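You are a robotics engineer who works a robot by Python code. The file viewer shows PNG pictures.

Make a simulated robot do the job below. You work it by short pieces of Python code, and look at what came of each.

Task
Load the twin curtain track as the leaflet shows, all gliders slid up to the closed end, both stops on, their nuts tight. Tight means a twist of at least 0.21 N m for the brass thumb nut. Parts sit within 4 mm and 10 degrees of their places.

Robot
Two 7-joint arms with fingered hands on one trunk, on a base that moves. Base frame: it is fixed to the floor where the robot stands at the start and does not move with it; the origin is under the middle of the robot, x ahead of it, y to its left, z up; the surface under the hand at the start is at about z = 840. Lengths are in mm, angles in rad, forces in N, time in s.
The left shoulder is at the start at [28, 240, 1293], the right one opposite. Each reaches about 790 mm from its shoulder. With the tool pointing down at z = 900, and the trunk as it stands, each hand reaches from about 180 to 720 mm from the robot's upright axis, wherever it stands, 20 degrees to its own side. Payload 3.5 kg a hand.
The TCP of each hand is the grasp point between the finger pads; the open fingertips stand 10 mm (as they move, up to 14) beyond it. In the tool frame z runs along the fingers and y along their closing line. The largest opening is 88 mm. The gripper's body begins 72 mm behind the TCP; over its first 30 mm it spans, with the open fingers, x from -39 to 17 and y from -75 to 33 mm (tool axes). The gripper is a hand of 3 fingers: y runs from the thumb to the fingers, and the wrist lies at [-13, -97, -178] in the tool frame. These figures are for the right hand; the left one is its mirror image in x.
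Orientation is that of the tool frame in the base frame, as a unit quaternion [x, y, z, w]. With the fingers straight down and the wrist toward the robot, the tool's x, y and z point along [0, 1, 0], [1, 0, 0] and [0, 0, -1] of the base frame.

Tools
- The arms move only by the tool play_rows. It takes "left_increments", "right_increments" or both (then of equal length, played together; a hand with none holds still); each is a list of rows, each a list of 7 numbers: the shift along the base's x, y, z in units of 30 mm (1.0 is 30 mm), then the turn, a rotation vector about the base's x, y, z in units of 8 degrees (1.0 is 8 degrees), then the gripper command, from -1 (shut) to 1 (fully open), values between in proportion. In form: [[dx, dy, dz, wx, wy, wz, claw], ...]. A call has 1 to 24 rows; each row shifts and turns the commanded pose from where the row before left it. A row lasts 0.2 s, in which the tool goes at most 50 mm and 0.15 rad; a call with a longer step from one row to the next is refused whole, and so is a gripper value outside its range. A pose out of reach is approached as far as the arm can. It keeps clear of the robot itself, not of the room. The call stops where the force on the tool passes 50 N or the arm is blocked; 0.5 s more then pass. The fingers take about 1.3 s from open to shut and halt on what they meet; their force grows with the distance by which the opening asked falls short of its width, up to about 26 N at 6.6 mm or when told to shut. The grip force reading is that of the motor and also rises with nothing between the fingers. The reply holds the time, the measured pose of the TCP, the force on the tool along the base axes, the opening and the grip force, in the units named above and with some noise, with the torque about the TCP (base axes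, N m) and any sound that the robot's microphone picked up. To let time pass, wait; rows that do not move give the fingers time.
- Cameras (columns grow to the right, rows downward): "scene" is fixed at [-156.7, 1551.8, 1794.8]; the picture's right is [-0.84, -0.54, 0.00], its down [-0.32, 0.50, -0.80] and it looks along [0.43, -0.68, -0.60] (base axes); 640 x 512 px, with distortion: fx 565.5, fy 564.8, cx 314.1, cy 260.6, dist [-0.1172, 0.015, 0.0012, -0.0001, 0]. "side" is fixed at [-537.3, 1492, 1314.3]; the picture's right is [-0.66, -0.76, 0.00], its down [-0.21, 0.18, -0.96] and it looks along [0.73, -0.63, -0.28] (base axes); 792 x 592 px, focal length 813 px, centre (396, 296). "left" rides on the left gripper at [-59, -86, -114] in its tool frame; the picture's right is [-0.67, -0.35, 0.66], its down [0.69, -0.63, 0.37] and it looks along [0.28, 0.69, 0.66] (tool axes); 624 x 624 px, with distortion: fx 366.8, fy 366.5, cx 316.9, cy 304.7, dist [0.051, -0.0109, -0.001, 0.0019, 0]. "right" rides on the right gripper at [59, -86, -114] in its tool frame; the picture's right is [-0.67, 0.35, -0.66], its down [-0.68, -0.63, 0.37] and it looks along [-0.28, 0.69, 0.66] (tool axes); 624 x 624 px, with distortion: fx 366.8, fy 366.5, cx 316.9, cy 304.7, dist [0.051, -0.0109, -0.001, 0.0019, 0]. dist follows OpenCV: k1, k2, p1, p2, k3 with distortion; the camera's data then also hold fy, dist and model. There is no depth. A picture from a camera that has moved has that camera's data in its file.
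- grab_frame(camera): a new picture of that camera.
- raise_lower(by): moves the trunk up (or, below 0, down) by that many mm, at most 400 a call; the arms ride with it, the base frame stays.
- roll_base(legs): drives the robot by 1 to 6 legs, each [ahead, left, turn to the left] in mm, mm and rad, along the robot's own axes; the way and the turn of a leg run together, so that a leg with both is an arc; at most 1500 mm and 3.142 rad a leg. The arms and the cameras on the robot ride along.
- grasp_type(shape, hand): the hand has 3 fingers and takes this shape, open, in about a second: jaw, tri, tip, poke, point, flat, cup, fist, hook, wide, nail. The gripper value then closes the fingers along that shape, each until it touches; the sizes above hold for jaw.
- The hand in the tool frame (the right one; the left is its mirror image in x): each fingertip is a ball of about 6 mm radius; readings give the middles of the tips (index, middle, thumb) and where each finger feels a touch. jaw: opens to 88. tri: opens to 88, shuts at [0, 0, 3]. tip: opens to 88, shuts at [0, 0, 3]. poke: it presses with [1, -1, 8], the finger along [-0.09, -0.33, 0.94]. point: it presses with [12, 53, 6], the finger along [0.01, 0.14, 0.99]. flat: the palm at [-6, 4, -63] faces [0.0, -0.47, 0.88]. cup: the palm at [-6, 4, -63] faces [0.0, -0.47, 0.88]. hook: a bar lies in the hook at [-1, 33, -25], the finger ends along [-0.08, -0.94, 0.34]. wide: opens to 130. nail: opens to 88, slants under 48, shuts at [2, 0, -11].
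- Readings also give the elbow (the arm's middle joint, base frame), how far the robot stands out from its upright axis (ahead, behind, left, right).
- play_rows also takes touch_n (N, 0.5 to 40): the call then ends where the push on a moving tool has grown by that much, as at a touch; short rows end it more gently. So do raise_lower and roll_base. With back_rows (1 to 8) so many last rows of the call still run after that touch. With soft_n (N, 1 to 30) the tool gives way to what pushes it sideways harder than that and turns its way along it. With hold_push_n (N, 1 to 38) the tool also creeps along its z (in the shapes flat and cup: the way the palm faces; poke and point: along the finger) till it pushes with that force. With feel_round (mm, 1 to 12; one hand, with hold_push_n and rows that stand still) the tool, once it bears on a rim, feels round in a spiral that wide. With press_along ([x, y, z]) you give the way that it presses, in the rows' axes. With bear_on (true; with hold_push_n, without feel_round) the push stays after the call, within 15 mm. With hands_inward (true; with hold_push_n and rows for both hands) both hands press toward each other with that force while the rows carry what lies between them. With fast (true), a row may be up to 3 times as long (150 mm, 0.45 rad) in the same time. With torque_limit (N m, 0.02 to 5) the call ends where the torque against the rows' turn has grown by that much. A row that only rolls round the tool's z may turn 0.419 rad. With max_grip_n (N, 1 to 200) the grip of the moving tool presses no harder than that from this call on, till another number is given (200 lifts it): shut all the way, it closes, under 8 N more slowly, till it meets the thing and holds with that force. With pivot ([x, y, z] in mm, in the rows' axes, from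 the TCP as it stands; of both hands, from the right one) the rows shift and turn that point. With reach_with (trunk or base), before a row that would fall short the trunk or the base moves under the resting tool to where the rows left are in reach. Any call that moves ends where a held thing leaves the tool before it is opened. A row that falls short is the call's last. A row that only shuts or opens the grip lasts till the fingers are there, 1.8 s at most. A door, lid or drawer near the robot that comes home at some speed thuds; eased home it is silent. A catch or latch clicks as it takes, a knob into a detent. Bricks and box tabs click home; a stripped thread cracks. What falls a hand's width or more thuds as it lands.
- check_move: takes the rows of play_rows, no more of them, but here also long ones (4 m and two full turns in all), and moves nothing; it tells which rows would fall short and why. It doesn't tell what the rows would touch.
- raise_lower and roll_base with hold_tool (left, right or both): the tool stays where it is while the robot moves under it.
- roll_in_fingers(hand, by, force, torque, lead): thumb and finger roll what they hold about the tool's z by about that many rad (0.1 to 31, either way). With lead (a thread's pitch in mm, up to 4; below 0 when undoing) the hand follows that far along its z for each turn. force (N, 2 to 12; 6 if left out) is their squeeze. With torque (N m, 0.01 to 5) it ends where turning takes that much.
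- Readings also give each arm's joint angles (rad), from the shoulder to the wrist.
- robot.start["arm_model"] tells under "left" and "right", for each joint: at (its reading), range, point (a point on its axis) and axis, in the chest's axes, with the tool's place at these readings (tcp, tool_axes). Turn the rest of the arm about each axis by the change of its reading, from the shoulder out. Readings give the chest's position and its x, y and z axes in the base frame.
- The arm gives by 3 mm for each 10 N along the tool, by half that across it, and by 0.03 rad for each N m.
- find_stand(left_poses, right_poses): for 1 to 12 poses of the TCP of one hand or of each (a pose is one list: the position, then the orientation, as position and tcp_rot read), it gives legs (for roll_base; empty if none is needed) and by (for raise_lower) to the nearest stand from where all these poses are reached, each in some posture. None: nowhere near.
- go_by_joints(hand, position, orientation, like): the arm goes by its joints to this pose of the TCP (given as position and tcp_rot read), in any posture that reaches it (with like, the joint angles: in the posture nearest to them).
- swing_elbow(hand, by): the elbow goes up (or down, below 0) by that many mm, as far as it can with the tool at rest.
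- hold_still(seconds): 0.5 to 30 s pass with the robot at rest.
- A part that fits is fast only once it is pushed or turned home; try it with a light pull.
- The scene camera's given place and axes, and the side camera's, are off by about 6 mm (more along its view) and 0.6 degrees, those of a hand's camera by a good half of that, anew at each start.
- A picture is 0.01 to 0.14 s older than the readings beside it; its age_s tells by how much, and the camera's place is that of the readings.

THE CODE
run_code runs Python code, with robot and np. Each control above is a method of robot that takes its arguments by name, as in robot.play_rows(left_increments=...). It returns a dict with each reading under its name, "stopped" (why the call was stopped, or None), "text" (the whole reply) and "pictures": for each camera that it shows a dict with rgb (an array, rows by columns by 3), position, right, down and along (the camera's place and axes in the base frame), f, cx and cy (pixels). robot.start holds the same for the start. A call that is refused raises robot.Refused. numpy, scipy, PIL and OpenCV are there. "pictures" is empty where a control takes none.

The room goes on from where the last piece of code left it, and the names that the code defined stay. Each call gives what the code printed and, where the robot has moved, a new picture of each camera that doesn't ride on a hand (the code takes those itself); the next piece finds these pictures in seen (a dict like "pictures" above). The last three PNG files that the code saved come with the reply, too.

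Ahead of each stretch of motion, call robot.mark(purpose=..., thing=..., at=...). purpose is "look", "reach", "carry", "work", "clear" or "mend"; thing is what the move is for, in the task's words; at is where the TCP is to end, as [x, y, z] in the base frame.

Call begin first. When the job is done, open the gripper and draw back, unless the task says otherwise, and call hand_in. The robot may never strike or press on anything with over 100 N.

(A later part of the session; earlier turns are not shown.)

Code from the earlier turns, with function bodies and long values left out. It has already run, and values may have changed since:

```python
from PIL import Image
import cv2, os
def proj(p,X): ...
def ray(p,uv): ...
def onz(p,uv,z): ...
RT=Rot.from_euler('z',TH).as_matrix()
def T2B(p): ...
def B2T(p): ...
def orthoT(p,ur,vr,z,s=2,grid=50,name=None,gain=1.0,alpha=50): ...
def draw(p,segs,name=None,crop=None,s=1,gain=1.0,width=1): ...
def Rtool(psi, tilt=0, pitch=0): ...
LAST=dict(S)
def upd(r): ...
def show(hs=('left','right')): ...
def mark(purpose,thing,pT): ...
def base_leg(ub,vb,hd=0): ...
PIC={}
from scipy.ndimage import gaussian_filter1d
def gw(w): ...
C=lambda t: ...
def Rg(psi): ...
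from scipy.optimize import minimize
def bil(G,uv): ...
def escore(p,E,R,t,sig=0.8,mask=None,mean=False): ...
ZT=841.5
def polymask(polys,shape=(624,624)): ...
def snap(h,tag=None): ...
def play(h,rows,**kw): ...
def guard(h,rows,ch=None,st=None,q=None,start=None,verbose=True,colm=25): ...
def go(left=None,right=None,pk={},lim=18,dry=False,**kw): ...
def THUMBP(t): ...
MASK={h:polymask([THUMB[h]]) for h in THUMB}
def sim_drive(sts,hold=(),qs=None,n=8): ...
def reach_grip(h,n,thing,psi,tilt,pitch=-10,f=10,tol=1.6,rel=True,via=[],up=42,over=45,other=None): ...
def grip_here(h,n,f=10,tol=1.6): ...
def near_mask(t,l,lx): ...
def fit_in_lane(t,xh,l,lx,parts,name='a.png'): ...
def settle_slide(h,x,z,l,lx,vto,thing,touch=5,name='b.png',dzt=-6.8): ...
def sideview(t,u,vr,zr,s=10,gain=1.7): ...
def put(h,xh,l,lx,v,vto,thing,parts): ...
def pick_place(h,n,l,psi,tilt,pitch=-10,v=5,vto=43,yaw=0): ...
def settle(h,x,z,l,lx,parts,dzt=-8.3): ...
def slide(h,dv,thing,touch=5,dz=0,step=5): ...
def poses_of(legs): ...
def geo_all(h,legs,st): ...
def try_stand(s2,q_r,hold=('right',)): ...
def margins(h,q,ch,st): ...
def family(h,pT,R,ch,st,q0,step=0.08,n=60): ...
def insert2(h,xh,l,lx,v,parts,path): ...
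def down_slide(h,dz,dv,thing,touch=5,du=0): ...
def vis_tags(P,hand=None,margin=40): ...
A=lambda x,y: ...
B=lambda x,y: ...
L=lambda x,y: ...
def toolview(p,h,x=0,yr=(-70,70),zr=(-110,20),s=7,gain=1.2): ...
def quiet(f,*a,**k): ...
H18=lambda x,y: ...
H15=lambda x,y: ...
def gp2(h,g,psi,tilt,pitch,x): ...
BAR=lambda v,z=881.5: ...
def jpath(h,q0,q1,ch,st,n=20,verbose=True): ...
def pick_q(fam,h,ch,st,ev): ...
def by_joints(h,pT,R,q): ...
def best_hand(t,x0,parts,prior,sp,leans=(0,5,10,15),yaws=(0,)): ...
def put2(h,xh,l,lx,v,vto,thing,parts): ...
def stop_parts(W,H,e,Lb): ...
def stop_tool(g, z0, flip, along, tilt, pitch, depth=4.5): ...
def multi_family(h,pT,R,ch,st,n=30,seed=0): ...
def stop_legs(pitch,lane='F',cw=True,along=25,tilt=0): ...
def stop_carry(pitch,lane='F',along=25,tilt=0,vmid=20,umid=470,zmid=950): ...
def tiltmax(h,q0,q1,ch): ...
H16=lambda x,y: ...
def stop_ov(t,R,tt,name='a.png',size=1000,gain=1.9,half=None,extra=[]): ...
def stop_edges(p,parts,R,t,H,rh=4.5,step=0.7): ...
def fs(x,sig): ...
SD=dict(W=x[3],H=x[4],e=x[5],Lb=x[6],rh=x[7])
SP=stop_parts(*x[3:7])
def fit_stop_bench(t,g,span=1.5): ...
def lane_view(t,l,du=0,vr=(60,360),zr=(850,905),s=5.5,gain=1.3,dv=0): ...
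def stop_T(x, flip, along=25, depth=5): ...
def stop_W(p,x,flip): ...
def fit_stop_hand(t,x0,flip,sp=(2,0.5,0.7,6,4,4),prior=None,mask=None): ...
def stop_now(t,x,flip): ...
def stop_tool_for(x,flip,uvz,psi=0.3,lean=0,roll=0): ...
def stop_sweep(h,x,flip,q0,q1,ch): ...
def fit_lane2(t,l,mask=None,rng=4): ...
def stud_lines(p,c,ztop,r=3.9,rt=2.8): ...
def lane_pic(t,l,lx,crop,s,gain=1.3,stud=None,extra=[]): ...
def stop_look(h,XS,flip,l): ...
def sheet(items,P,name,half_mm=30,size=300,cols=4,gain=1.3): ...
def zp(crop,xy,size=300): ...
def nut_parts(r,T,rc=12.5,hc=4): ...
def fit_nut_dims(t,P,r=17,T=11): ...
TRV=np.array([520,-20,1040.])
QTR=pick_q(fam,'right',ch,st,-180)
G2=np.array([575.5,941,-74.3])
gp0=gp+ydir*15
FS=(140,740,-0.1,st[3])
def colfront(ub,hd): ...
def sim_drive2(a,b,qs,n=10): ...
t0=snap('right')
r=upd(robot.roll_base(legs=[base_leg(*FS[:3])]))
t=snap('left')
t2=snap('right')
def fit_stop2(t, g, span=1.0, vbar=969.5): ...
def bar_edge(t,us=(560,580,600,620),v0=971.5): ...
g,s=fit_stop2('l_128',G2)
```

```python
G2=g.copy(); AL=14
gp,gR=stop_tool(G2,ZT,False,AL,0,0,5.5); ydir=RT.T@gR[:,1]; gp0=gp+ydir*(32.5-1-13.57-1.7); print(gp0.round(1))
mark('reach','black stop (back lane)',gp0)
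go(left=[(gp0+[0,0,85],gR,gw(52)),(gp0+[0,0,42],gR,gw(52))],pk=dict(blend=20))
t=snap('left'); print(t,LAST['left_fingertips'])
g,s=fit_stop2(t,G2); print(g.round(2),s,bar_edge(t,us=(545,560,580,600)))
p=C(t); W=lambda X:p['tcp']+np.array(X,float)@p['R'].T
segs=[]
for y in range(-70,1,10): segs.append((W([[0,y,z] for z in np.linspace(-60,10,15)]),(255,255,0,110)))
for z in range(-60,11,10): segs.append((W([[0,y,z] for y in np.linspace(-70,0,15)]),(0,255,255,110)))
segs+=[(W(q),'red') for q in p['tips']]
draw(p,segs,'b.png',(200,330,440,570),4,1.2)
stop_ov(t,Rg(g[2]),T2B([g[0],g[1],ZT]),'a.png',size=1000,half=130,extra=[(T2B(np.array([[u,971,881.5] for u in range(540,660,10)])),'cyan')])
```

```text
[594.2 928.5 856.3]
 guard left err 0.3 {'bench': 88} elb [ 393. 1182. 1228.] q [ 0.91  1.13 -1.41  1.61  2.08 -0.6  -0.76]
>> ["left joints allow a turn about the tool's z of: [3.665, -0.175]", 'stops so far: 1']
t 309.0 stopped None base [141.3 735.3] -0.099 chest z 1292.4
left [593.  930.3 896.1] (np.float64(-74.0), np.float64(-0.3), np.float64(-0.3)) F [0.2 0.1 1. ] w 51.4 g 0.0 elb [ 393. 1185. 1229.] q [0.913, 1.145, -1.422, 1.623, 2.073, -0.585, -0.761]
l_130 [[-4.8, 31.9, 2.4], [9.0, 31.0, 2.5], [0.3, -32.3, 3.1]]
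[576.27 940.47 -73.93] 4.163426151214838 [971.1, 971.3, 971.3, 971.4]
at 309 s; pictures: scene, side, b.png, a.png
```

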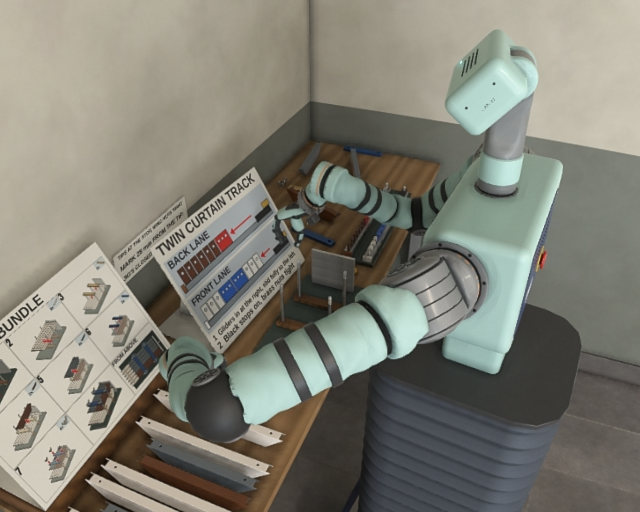

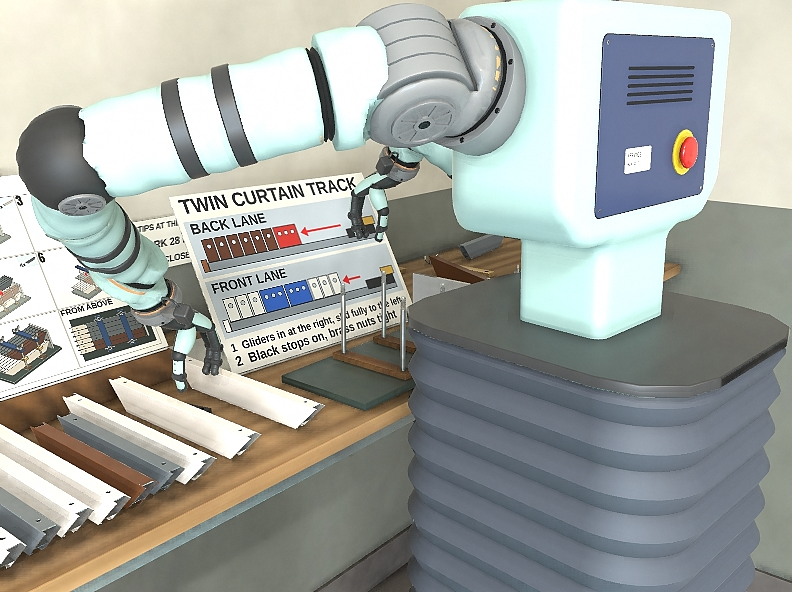

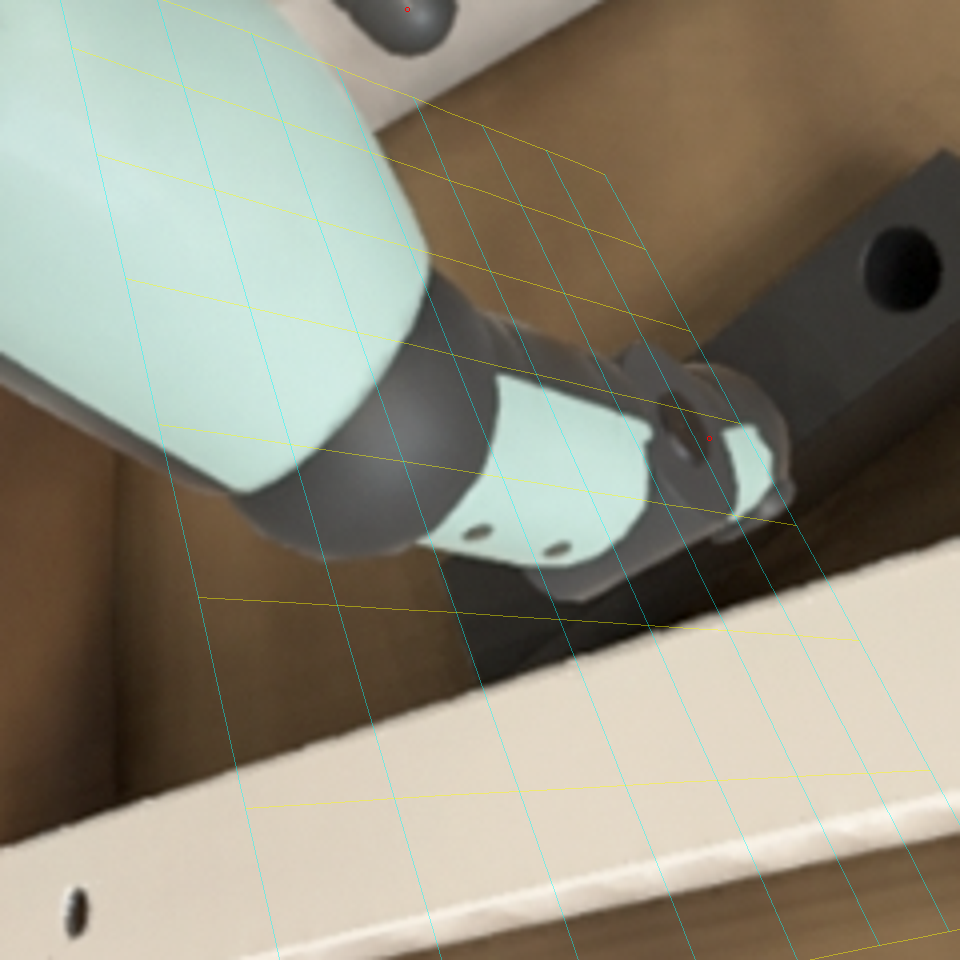

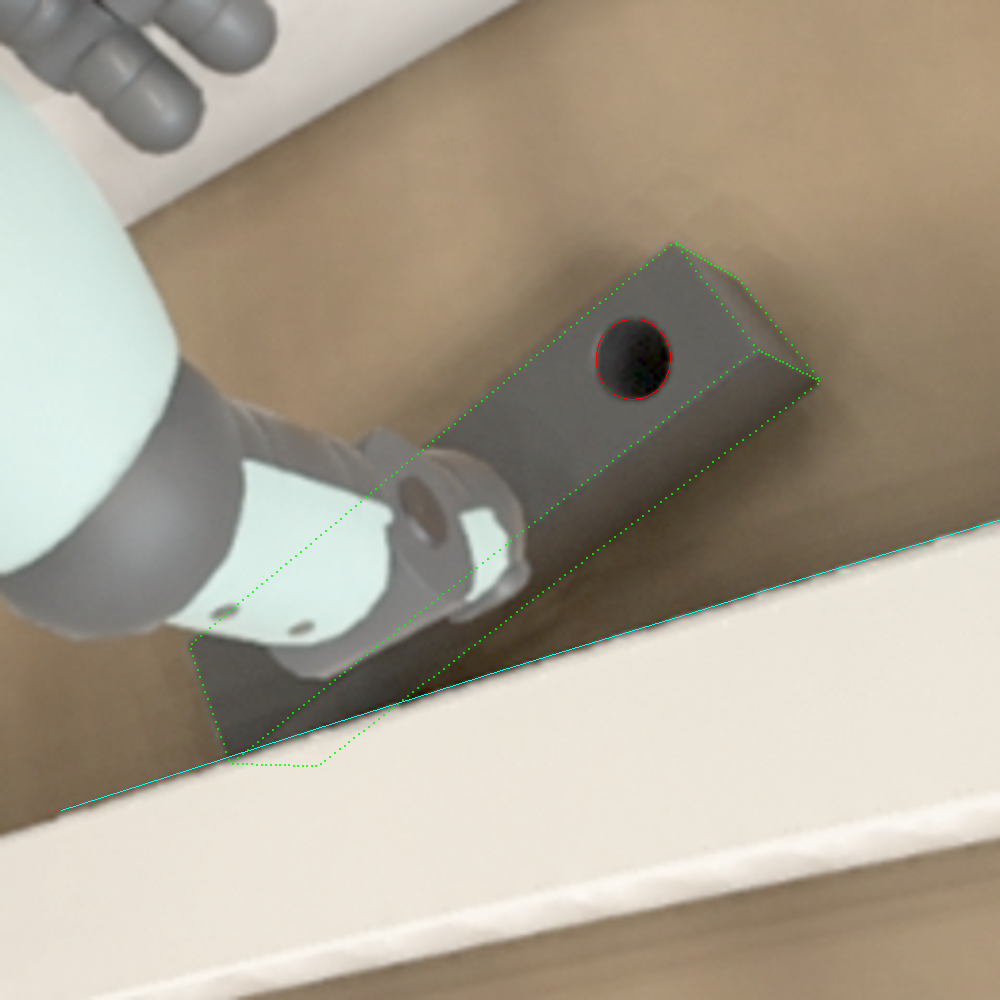

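```python
p=C('l_130')
def onx(p,uv,x):
    o,d=ray(p,np.array(uv,float)); o=p['R'].T@(o-p['tcp']); d=p['R'].T@d; return o+d*(x-o[0])/d[0]
z4=lambda x,y:np.array([200,330])+(np.array([x,y])+.5)/4-.5
for x in (-6,-7,-8): print('IP cap',x,onx(p,z4(678,430),x).round(1),'rim out',onx(p,z4(725,520),x).round(1),'rim in',onx(p,z4(635,343),x).round(1),'far rim',onx(p,z4(572,601),-x).round(1))
segs=[]
for y in range(0,61,10): segs.append((W([[-11,y,z] for z in np.linspace(-60,10,15)]),(255,255,0,110)))
for z in range(-60,11,10): segs.append((W([[-11,y,z] for y in np.linspace(0,60,15)]),(0,255,255,110)))
segs+=[(W(q),'red') for q in p['tips']]+[(T2B(np.array([[u,878,881.5] for u in range(500,700,10)])),'lime')]
draw(p,segs,'a.png',(200,200,400,400),5,1.4)
orthoT(C('l_128'),(520,680),(850,1000),881.5,5,10,'b.png',1.2)
```

```text
IP cap -6 [ -6.  -38.  -14.2] rim out [ -6.  -45.3 -14.1] rim in [ -6.  -30.2 -14. ] far rim [  6.  -44.8 -18.5]
IP cap -7 [ -7.  -39.  -16.2] rim out [ -7.  -46.1 -16.1] rim in [ -7.  -31.2 -16. ] far rim [  7.  -44.2 -16.9]
IP cap -8 [ -8.  -39.9 -18.3] rim out [ -8.  -46.9 -18.1] rim in [ -8.  -32.3 -18. ] far rim [  8.  -43.5 -15.4]
at 309 s; pictures: a.png, b.png
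```

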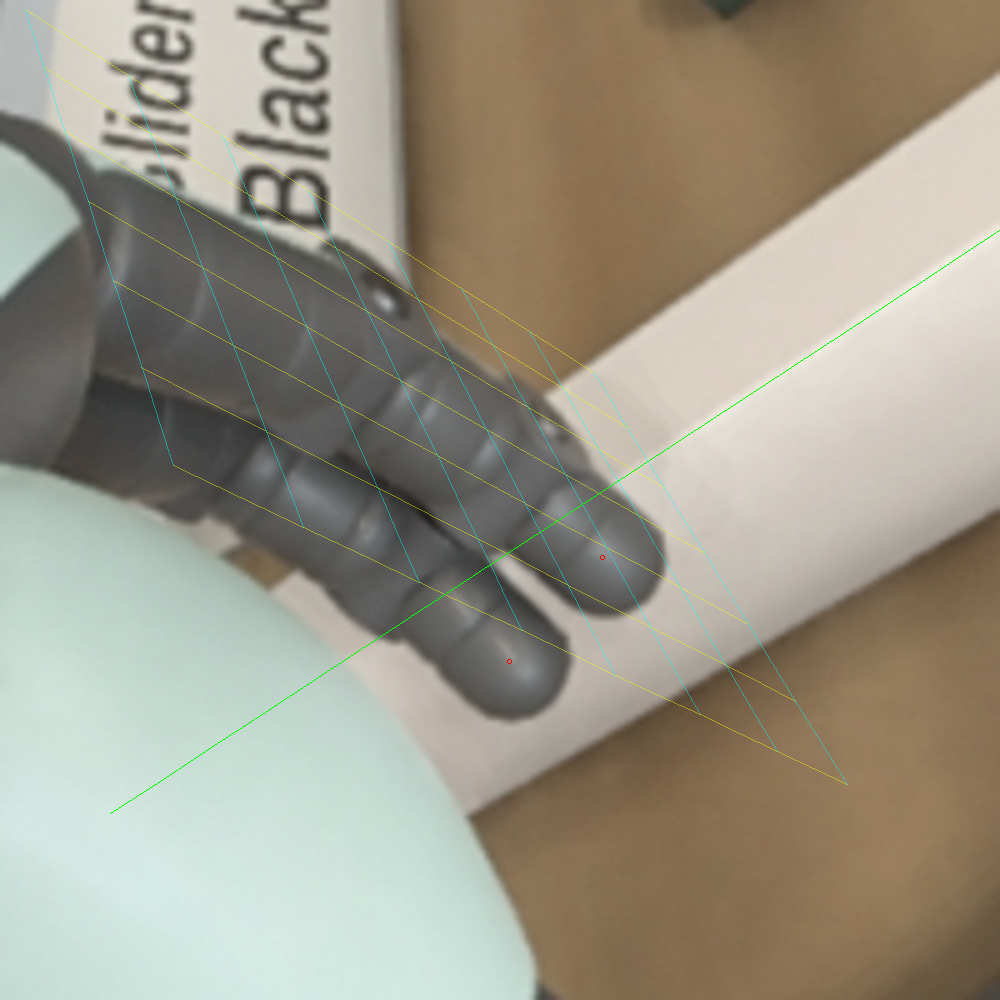

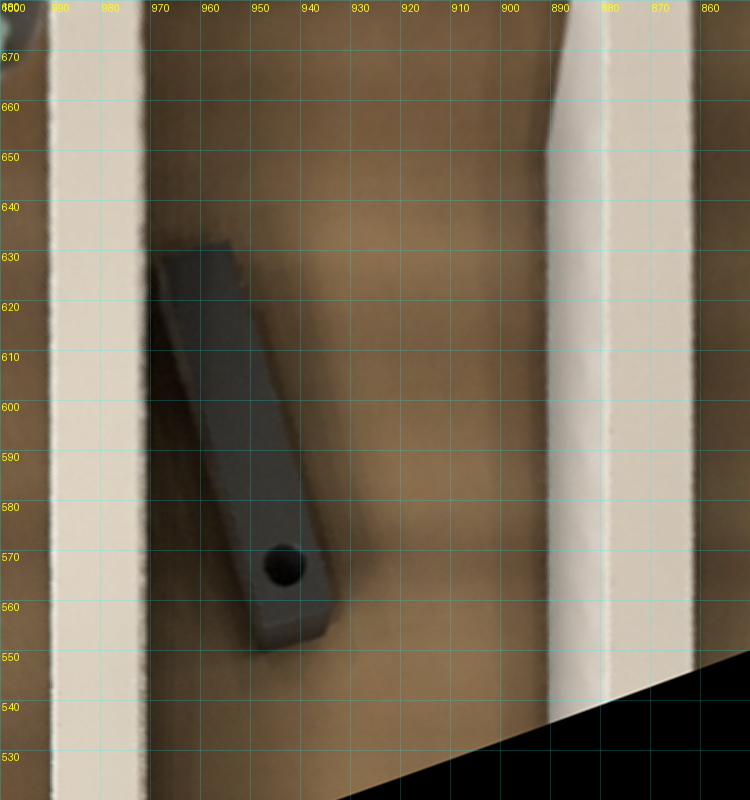

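```python
print(proj(C('l_130'),PIC['r_129']['tcp']))
ks=[k for k in PIC if '_' in k and k.split('_')[1].isdigit()]; ks.sort(key=lambda k:int(k.split('_')[1]))
for i,k in enumerate(ks):
    for j in (i-1,i+1):
        if 0<=j<len(ks) and ks[j][0]!=k[0]:
            o=PIC[ks[j]]; X=o['tcp']+o['R']@np.array([0,0,-20.]); uv=proj(C(k),X)
            if 15<uv.min() and uv.max()<610:
                d=X-C(k)['position']; print(k,'sees',ks[j],uv.round(),int(np.linalg.norm(d)),(o['R'].T@d/np.linalg.norm(d)).round(2),o['tips'][0].round(),MASK[C(k)['hand']][int(uv[1]),int(uv[0])])
draw(C('l_130'),[],'a.png',None,1.6,1.2)
```

```text
[ 121.17927738 -160.37518872]
l_67 sees r_68 [536.  36.] 383 [-0.4   0.48  0.78] [ 5. 15.  4.] True
at 309 s; pictures: a.png
```

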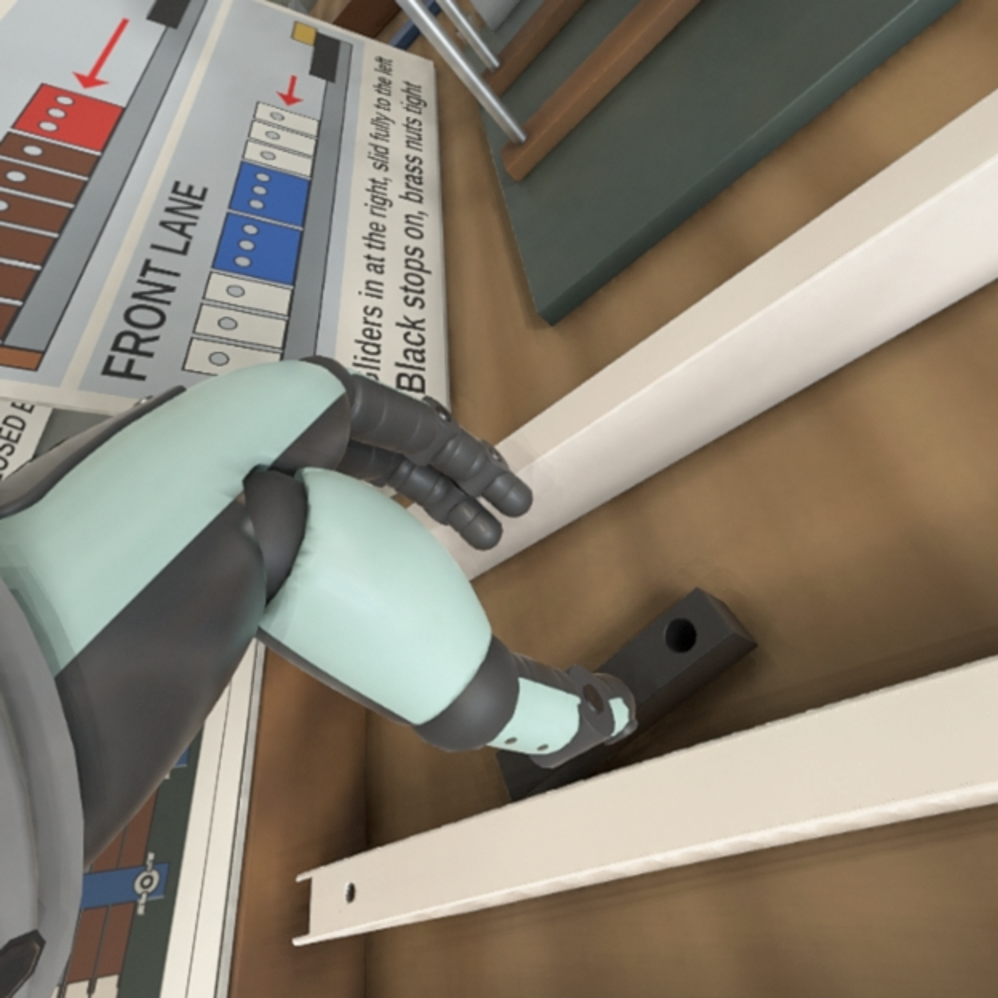

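```python
S_=Image.new('RGB',(1400,1400)); TS=['l_119','l_7','l_130','l1']
for i,t in enumerate(TS):
    p=C(t); W=lambda X:p['tcp']+np.array(X,float)@p['R'].T; print(t,p['tips'].tolist())
    S_.paste(draw(p,[(W(q),'red') for q in p['tips']],None,(190,200,365,375),4,1.5),((i%2)*700,(i//2)*700))
S_.save('a.png')
p=seen['side']; o=PIC['r_129']; uv=proj(p,o['tcp']); c=(int(uv[0]-30),int(uv[1]-50),int(uv[0]+30),int(uv[1]+15))
W=lambda X:o['tcp']+np.array(X,float)@o['R'].T
draw(p,[(W(q),'red') for q in o['tips']]+[(W([[5,y,z] for z in np.linspace(-60,10,5)]),(255,255,0,110)) for y in range(-50,61,10)]+[(W([[5,y,z] for y in np.linspace(-50,60,5)]),(0,255,255,110)) for z in range(-60,11,10)],'b.png',c,16,1.2)
```

```text
l_119 [[-5.4, 17.1, 3.2], [10.3, 16.8, 4.0], [-0.2, -18.0, 1.5]]
l_7 [[-5.2, 23.2, 4.1], [8.3, 23.4, 3.5], [0.3, -23.6, 1.7]]
l_130 [[-4.8, 31.9, 2.4], [9.0, 31.0, 2.5], [0.3, -32.3, 3.1]]
l1 [[-4.8, 48.8, 2.0], [9.0, 50.2, 2.9], [-0.1, -50.2, 1.2]]
at 309 s; pictures: a.png, b.png
```

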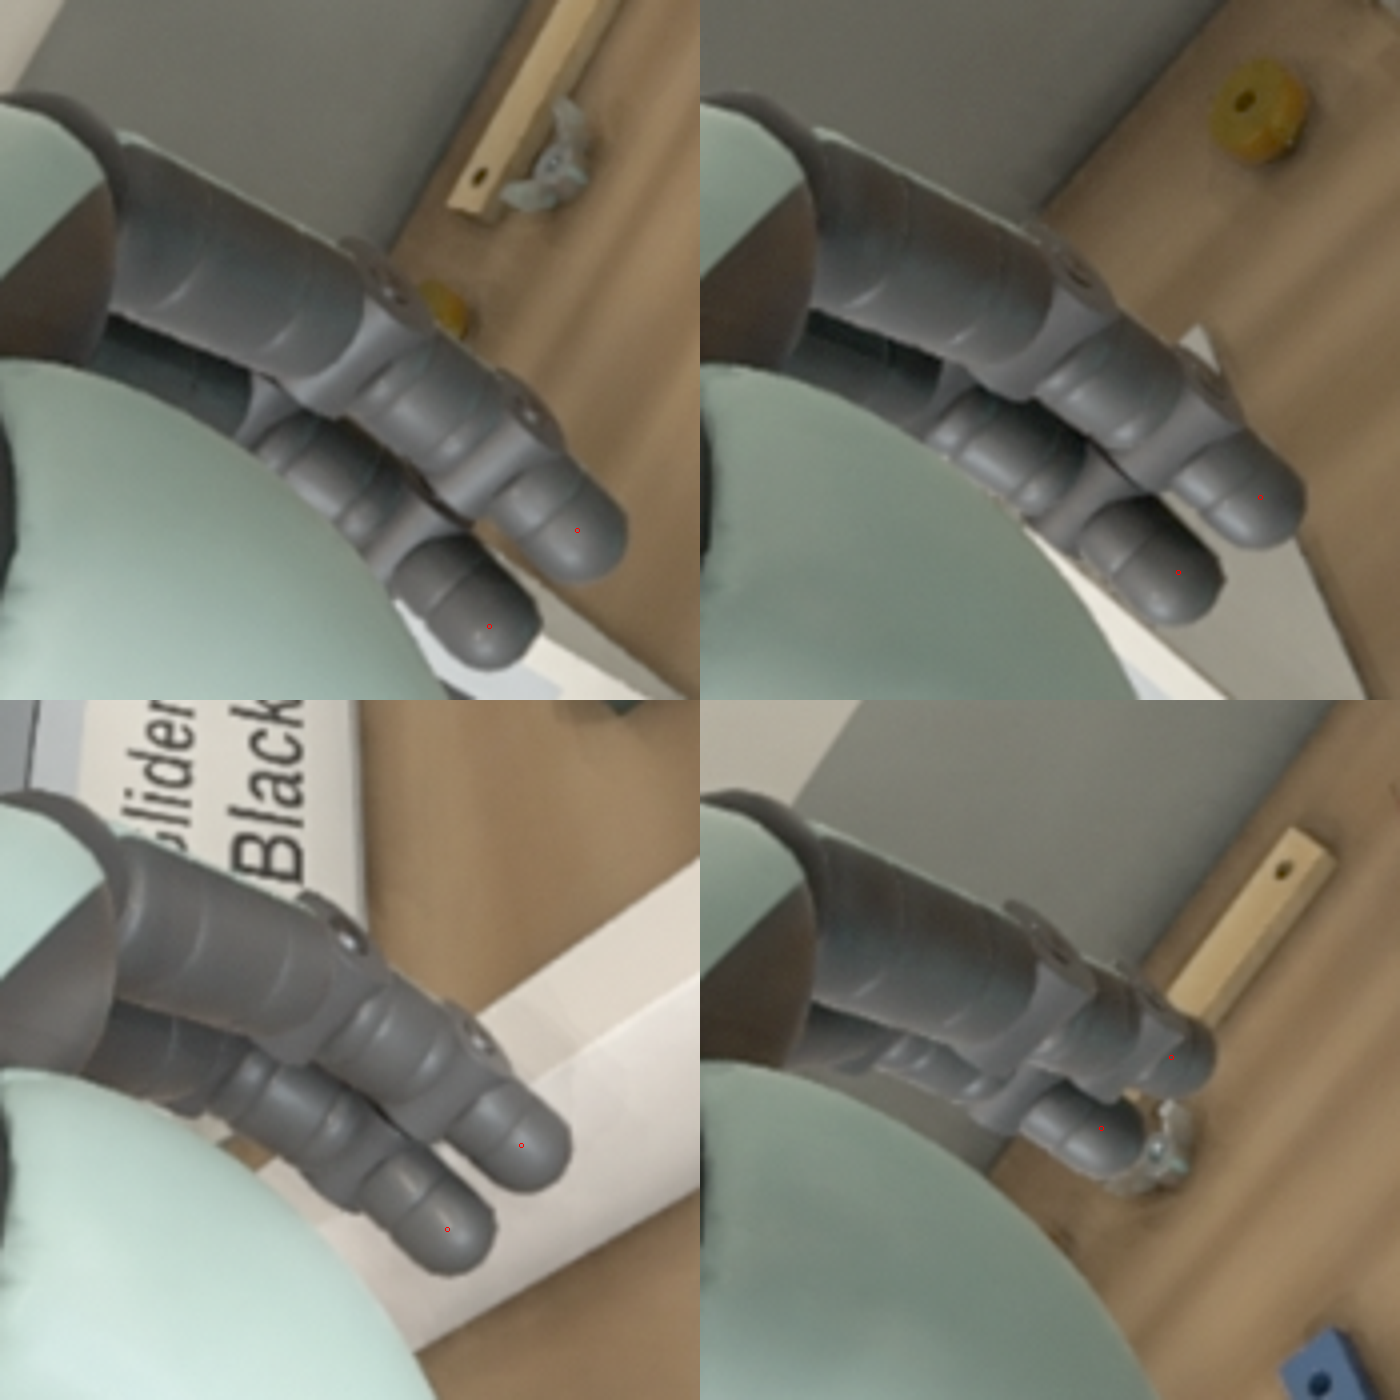

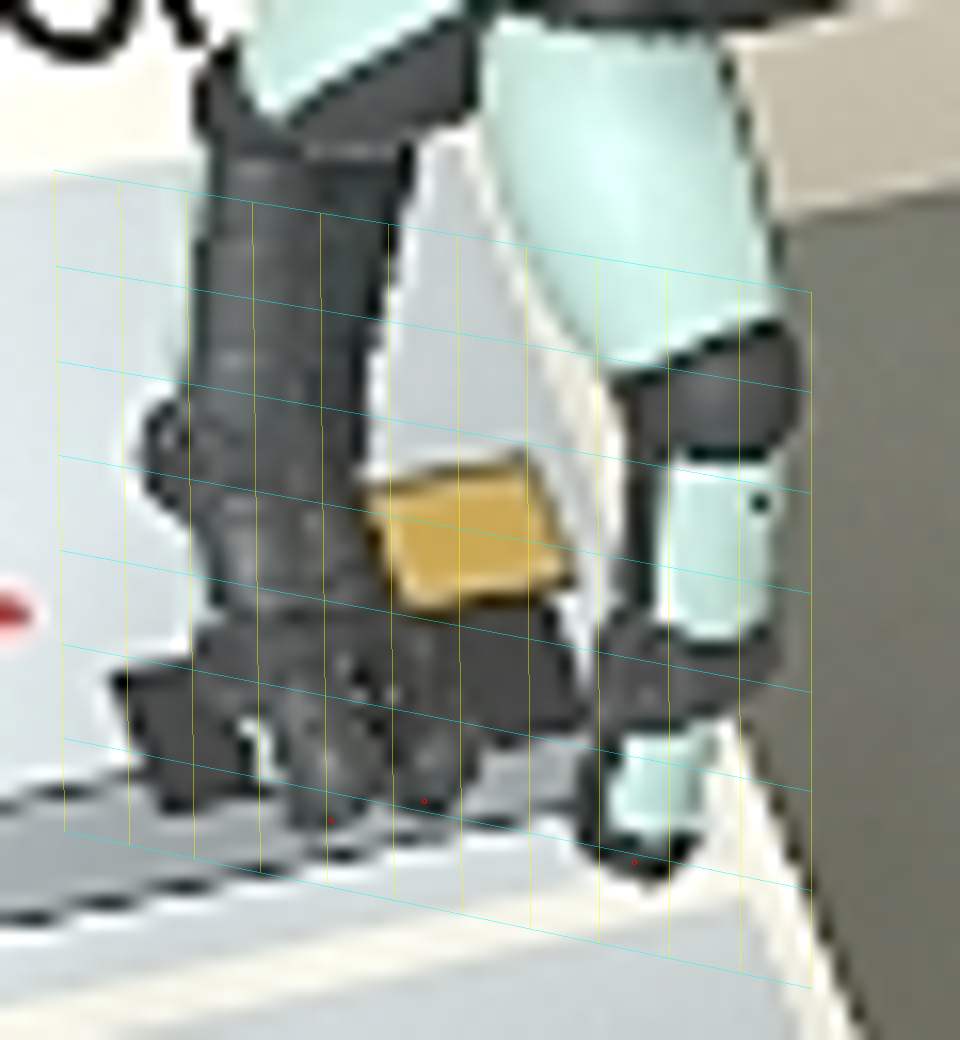

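```python
z4=lambda x,y:np.array([190,200])+(np.array([x,y])+.5)/4-.5
PIP=[(385,285),(375,270),(345,232),(352,248)]; DIP=[(527,410),(508,382),(478,338),(452,293)]
for xd,xp in [(-12,-13),(-13,-15),(-14,-16.5),(-15,-18),(-16,-20)]:
    print(xd,xp)
    for t,a,b in zip(TS,PIP,DIP):
        p=C(t); A=onx(p,z4(*a),xp); B=onx(p,z4(*b),xd); T=p['tips'][0]
        print('   ',t,'PIP',A[1:].round(1),'DIP',B[1:].round(1),'tip',T[1:],'L',np.linalg.norm((A-B)[1:]).round(1),np.linalg.norm((T-B)[1:]).round(1))
```

```text
-12 -13
    l_119 PIP [ 33.1 -27.1] DIP [24.6 -8.1] tip [17.1  3.2] L 20.7 13.6
    l_7 PIP [ 35.5 -27.6] DIP [29.1 -8.9] tip [23.2  4.1] L 19.7 14.3
    l_130 PIP [ 40.9 -29.8] DIP [ 36.4 -10.1] tip [31.9  2.4] L 20.2 13.3
    l1 PIP [ 37.6 -30. ] DIP [ 45.1 -10.3] tip [48.8  2. ] L 21.1 12.8
-13 -15
    l_119 PIP [ 27.6 -31.2] DIP [ 22.1 -10.6] tip [17.1  3.2] L 21.3 14.7
    l_7 PIP [ 29.8 -31.6] DIP [ 26.5 -11.3] tip [23.2  4.1] L 20.6 15.7
    l_130 PIP [ 35.  -33.8] DIP [ 33.6 -12.5] tip [31.9  2.4] L 21.3 15.0
    l1 PIP [ 31.9 -34. ] DIP [ 42.2 -12.6] tip [48.8  2. ] L 23.6 16.1
-14 -16.5
    l_119 PIP [ 23.4 -34.2] DIP [ 19.6 -13. ] tip [17.1  3.2] L 21.6 16.4
    l_7 PIP [ 25.6 -34.7] DIP [ 23.9 -13.7] tip [23.2  4.1] L 21.0 17.8
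    l_130 PIP [ 30.6 -36.7] DIP [ 30.9 -14.9] tip [31.9  2.4] L 21.8 17.3
    l1 PIP [ 27.6 -36.9] DIP [ 39.2 -15. ] tip [48.8  2. ] L 24.8 19.5
-15 -18
    l_119 PIP [ 19.3 -37.3] DIP [ 17.2 -15.4] tip [17.1  3.2] L 22.0 18.6
    l_7 PIP [ 21.4 -37.7] DIP [ 21.3 -16.1] tip [23.2  4.1] L 21.6 20.3
    l_130 PIP [ 26.2 -39.7] DIP [ 28.1 -17.3] tip [31.9  2.4] L 22.5 20.0
    l1 PIP [ 23.3 -39.9] DIP [ 36.2 -17.4] tip [48.8  2. ] L 25.9 23.1
-16 -20
    l_119 PIP [ 13.8 -41.4] DIP [ 14.7 -17.8] tip [17.1  3.2] L 23.5 21.2
    l_7 PIP [ 15.8 -41.8] DIP [ 18.7 -18.5] tip [23.2  4.1] L 23.4 23.0
    l_130 PIP [ 20.3 -43.6] DIP [ 25.3 -19.6] tip [31.9  2.4] L 24.5 23.0
    l1 PIP [ 17.6 -43.8] DIP [ 33.3 -19.8] tip [48.8  2. ] L 28.7 26.8
at 309 s; pictures: none, as the robot has not moved
```

```python
ims=[]
for t,a in (('l_65',3),('l_65',10)):
    p=C(t); Rl,tl_=stop_T(np.array([0,-1,2.5,0,0,0.]),False,a,5.5)
    ims.append(stop_ov(t,p['R']@Rl,p['tcp']+p['R']@tl_,None,size=700,half=90).resize((700,700)))
S_=Image.new('RGB',(1400,700)); S_.paste(ims[0],(0,0)); S_.paste(ims[1],(700,0)); S_.save('a.png')
draw(C('r_121'),[],'b.png',(170,270,390,490),4,1.5)
# thumb joint position against opening
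for t,px in (('l_119',(1225-700,303)),('l_7',(540,1040-700)),('l1',(1300-700,1135-700))):
    p=C(t); uv=np.array([180,310])+(np.array(px)+.5)*240/700-.5; print(t,p['tips'][2],onx(p,uv,-6.5).round(1))
```

```text
l_119 [ -0.2 -18.    1.5] [ -6.5 -29.7 -13.6]
l_7 [  0.3 -23.6   1.7] [ -6.5 -34.6 -14.5]
l1 [ -0.1 -50.2   1.2] [ -6.5 -45.2 -12.2]
at 309 s; pictures: a.png, b.png
```

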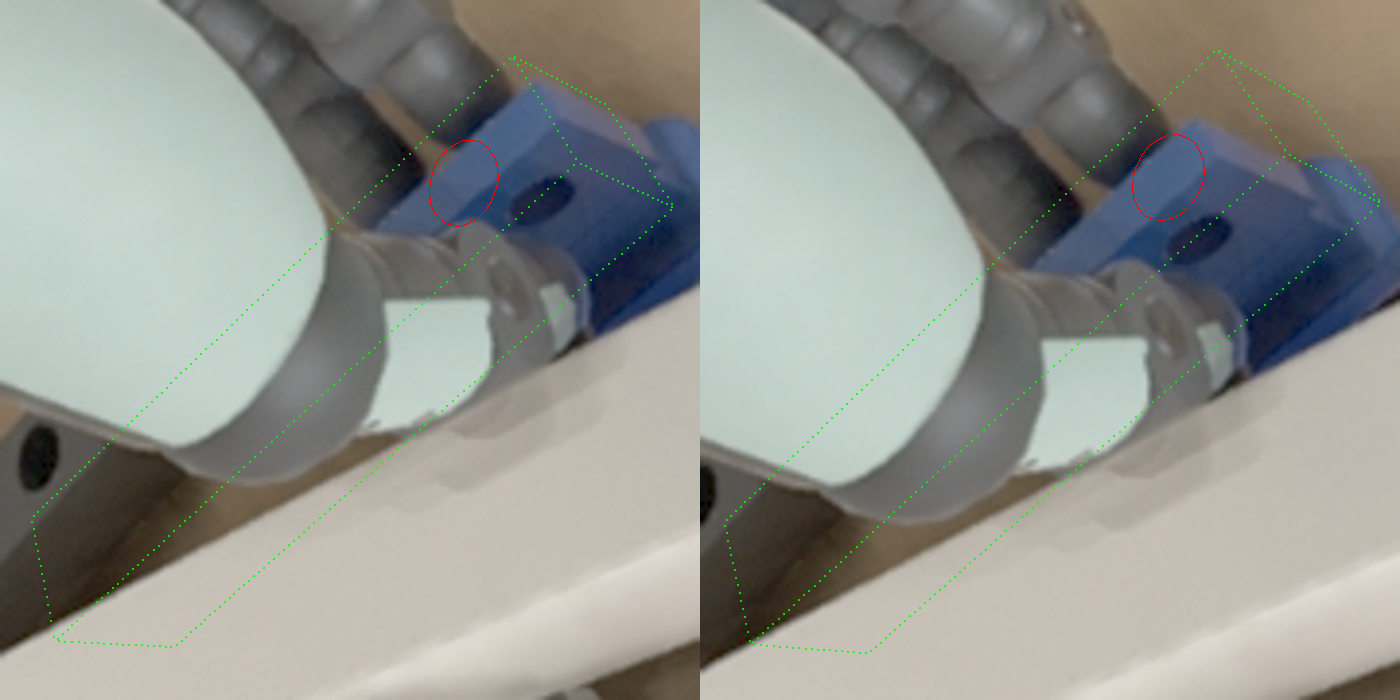

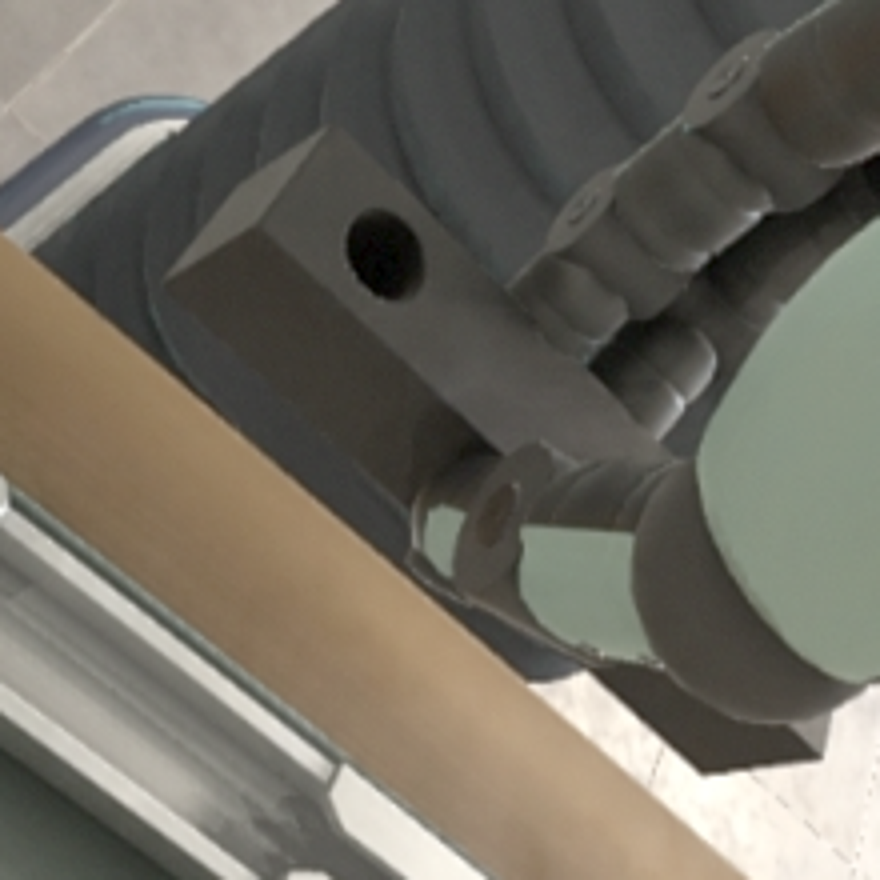

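```python
G2=g.copy(); PS0=-52
def hv(psi): return np.array([np.cos(np.radians(psi)),np.sin(np.radians(psi)),0])
def thumb_spot(g,a,c): return np.array([g[0],g[1],0])+a*hv(g[2]+90)-(13.57+c)*hv(g[2])
R0_=Rtool(PS0); gp0=thumb_spot(G2,10,1.9)+40.3*hv(PS0)+[0,0,856.3]; print(gp0.round(1))
mark('reach','black stop (back lane)',gp0)
go(left=[(gp0+[0,0,36],R0_,gw(68))],pk=dict(wmax=0.11))
t=snap('left'); print(t,LAST['left_fingertips'])
g,s=fit_stop2(t,G2); print(g.round(2),s,bar_edge(t,us=(545,560,580,600)))
p=C(t); W=lambda X:p['tcp']+np.array(X,float)@p['R'].T
print('tips',B2T(W(p['tips'])).round(1).tolist(),thumb_spot(g,10,1.9).round(1))
draw(p,[(W(q),'red') for q in p['tips']]+[(T2B(np.array([[u,v,881.5] for u in range(540,680,10)])),'cyan') for v in (971.3,878.3)],'a.png',(200,200,500,530),3.5,1.3)
```

```text
[606.4 926.3 856.3]
 guard left err 0.2 {'bench': 82} elb [ 405. 1180. 1246.] q [ 1.02  1.14 -1.61  1.7   1.28 -0.34  0.24]
>> ["left joints allow a turn about the tool's z of: [0.0, 0.0]", 'stops so far: 1']
t 310.2 stopped None base [141.3 735.3] -0.099 chest z 1292.4
left [607.4 926.7 892.3] (np.float64(-52.3), np.float64(-0.0), np.float64(0.3)) F [ 0.1  0.8 -0.4] w 66.9 g 0.1 elb [ 404. 1182. 1246.] q [1.012, 1.152, -1.597, 1.716, 1.283, -0.353, 0.241]
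l_131 [[-5.3, 40.7, 2.4], [9.6, 40.1, 3.0], [0.0, -39.7, 3.0]]
[576.15 942.18 -74.58] 4.147692733663766 [970.1, 970.1, 970.1, 973.5]
tips [[627.8, 893.0, 890.7], [639.2, 902.6, 890.1], [582.7, 959.8, 890.5]] [581.7 959.7   0. ]
at 310 s; pictures: scene, side, a.png
```

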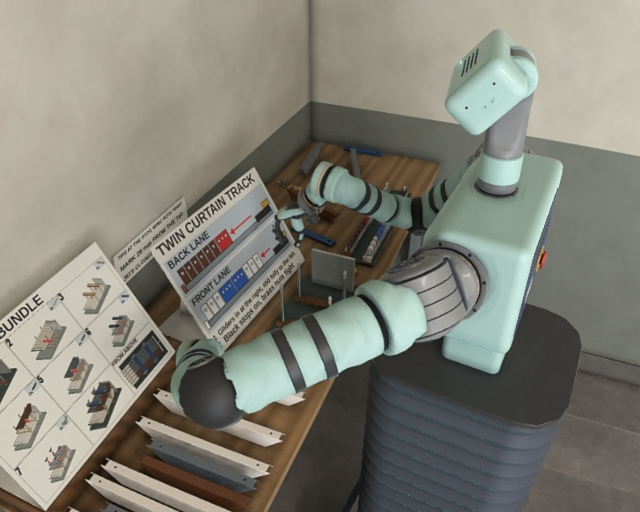

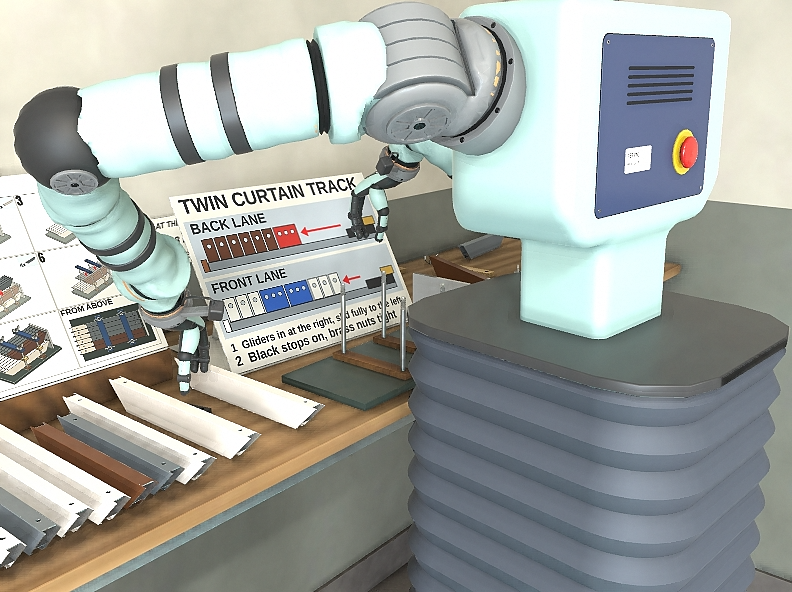

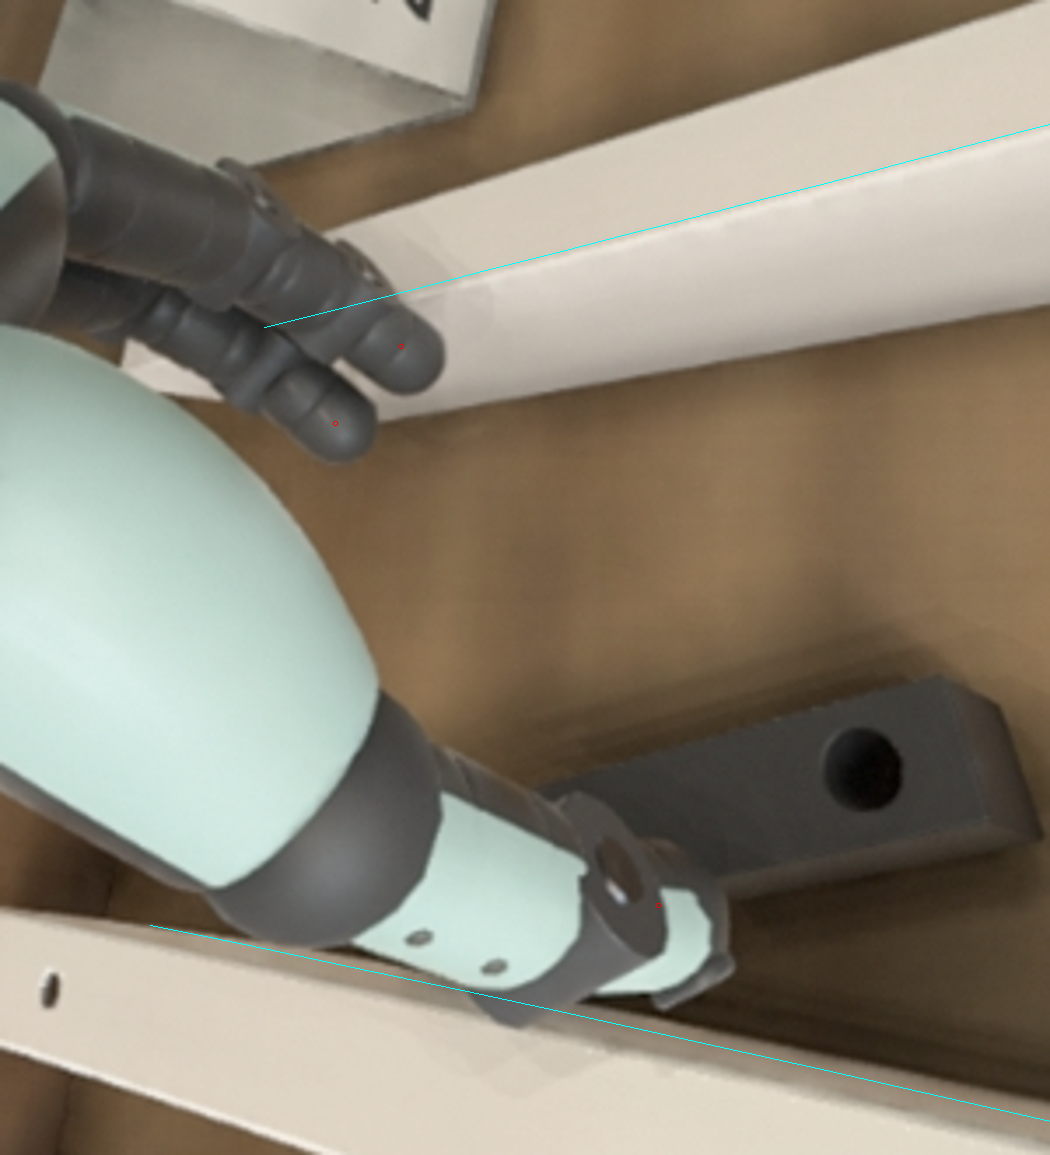

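```python
z35=lambda x,y:np.array([200,200])+(np.array([x,y])+.5)/3.5-.5
for nm,px,x in (('cap',(617,870),-6.5),('far rim',(515,1025),7),('nail',(660,1005),4)):
    X=onx(p,z35(*px),x); print(nm,X.round(1),B2T(W(X)).round(1))
print('bar top edge',[B2T(onz(p,z35(*q),881.5)).round(1) for q in ((700,1062),(900,1108),(380,985))])
def mkrows(h,steps):
    # steps: (dT mm, dpsi deg, opening)
    return [[*map(float,T2B(np.array(d,float))/30),0,0,float(a/8),gw(w)] for d,a,w in steps]
dn=[((-1.5/8,-0.5/8,-36.3/8),0,68)]*8
cl=[((0,0,0),0,58),((-1,0.5,0),-1,48),((-2,1,0),-2,39),((-2,1,0),-2.5,31),((-2,1,0),-2.5,24),((-1,0.5,0),-2,24)]
print(robot.check_move(left_increments=mkrows('left',dn+cl))['text'])
guard('left',mkrows('left',dn)); _=guard('left',mkrows('left',dn+cl))
```

```text
cap [ -6.5 -42.1 -14.6] [576.1 957.6 908.1]
far rim [  7.  -47.9 -17.4] [583.2 970.5 911. ]
nail [  4.  -47.2   1.8] [581.3 968.1 891.7]
bar top edge [array([582.8, 973. , 881.5]), array([563.5, 972.9, 881.5]), array([625.2, 972.6, 881.5])]
every row is in reach
left fingertips at the last pose, as now bent (base frame): [[450.0, 985.0, 853.0], [461.0, 993.0, 853.0], [405.0, 1051.0, 854.0]]
 guard left err 0.0 {'bench': 47} elb [ 407. 1170. 1223.] q [ 0.96  1.07 -1.62  1.6   1.27 -0.28  0.18]
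 guard left err 0.1 {'bench': 47} elb [ 407. 1171. 1225.] q [ 0.97  1.08 -1.62  1.57  1.87 -0.31 -0.53]
at 310 s; pictures: scene, side
```

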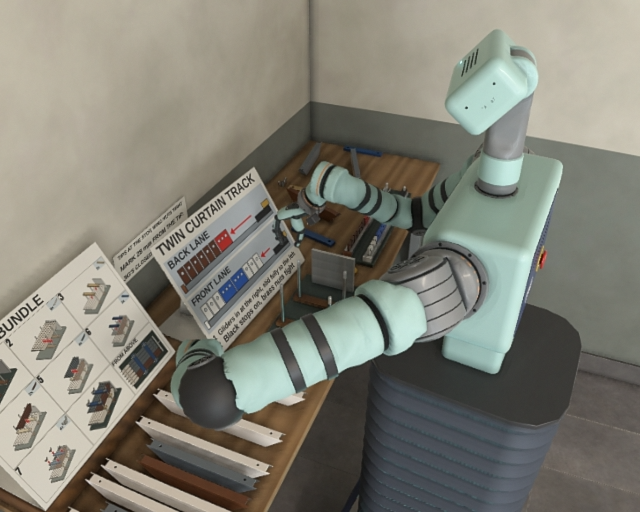

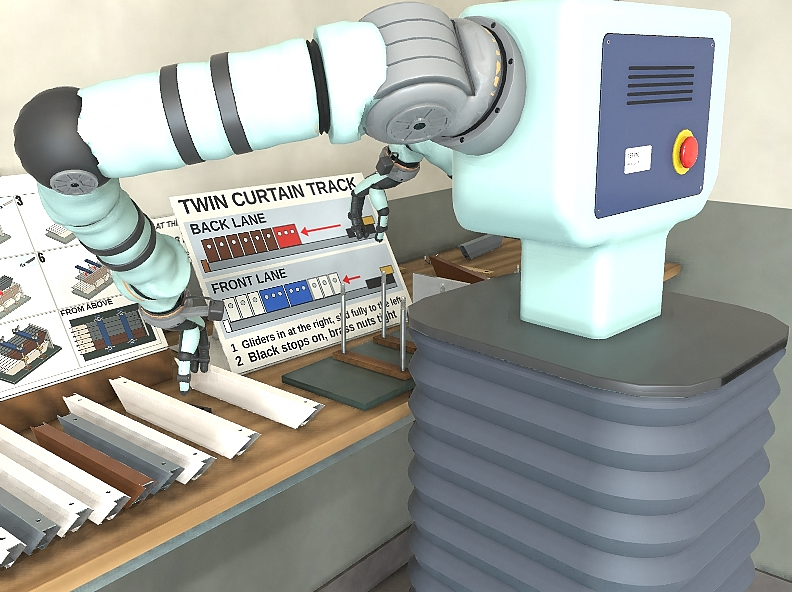

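```python
r=play('left',mkrows('left',[((-1/8,0,-36.5/8),0,68)]*8),touch_n=2.0)
t=snap('left'); p=C(t); W=lambda X:p['tcp']+np.array(X,float)@p['R'].T
g,s=fit_stop2(t,g); print(t,g.round(2),s,'tips',B2T(W(p['tips'])).round(1).tolist(),LAST.get('left_touch') if 'left_touch' in r else None)
draw(p,[(W(q),'red') for q in p['tips']],'a.png',(200,200,500,560),3.3,1.3)
```

```text
>> ['stops so far: 1']
t 312.2 stopped None base [141.3 735.3] -0.099 chest z 1292.4
left [605.8 926.9 855.3] (np.float64(-52.3), np.float64(-0.0), np.float64(0.3)) F [-0.7 -0.4  0.2] w 67.1 g 0.1 elb [ 407. 1169. 1223.] q [0.953, 1.077, -1.606, 1.611, 1.255, -0.29, 0.192]
l_132 [573.84 940.56 -73.62] 4.118143422663878 tips [[625.7, 891.7, 852.2], [637.1, 901.3, 851.5], [580.7, 958.5, 851.8]] None
at 312 s; pictures: scene, side, a.png
```

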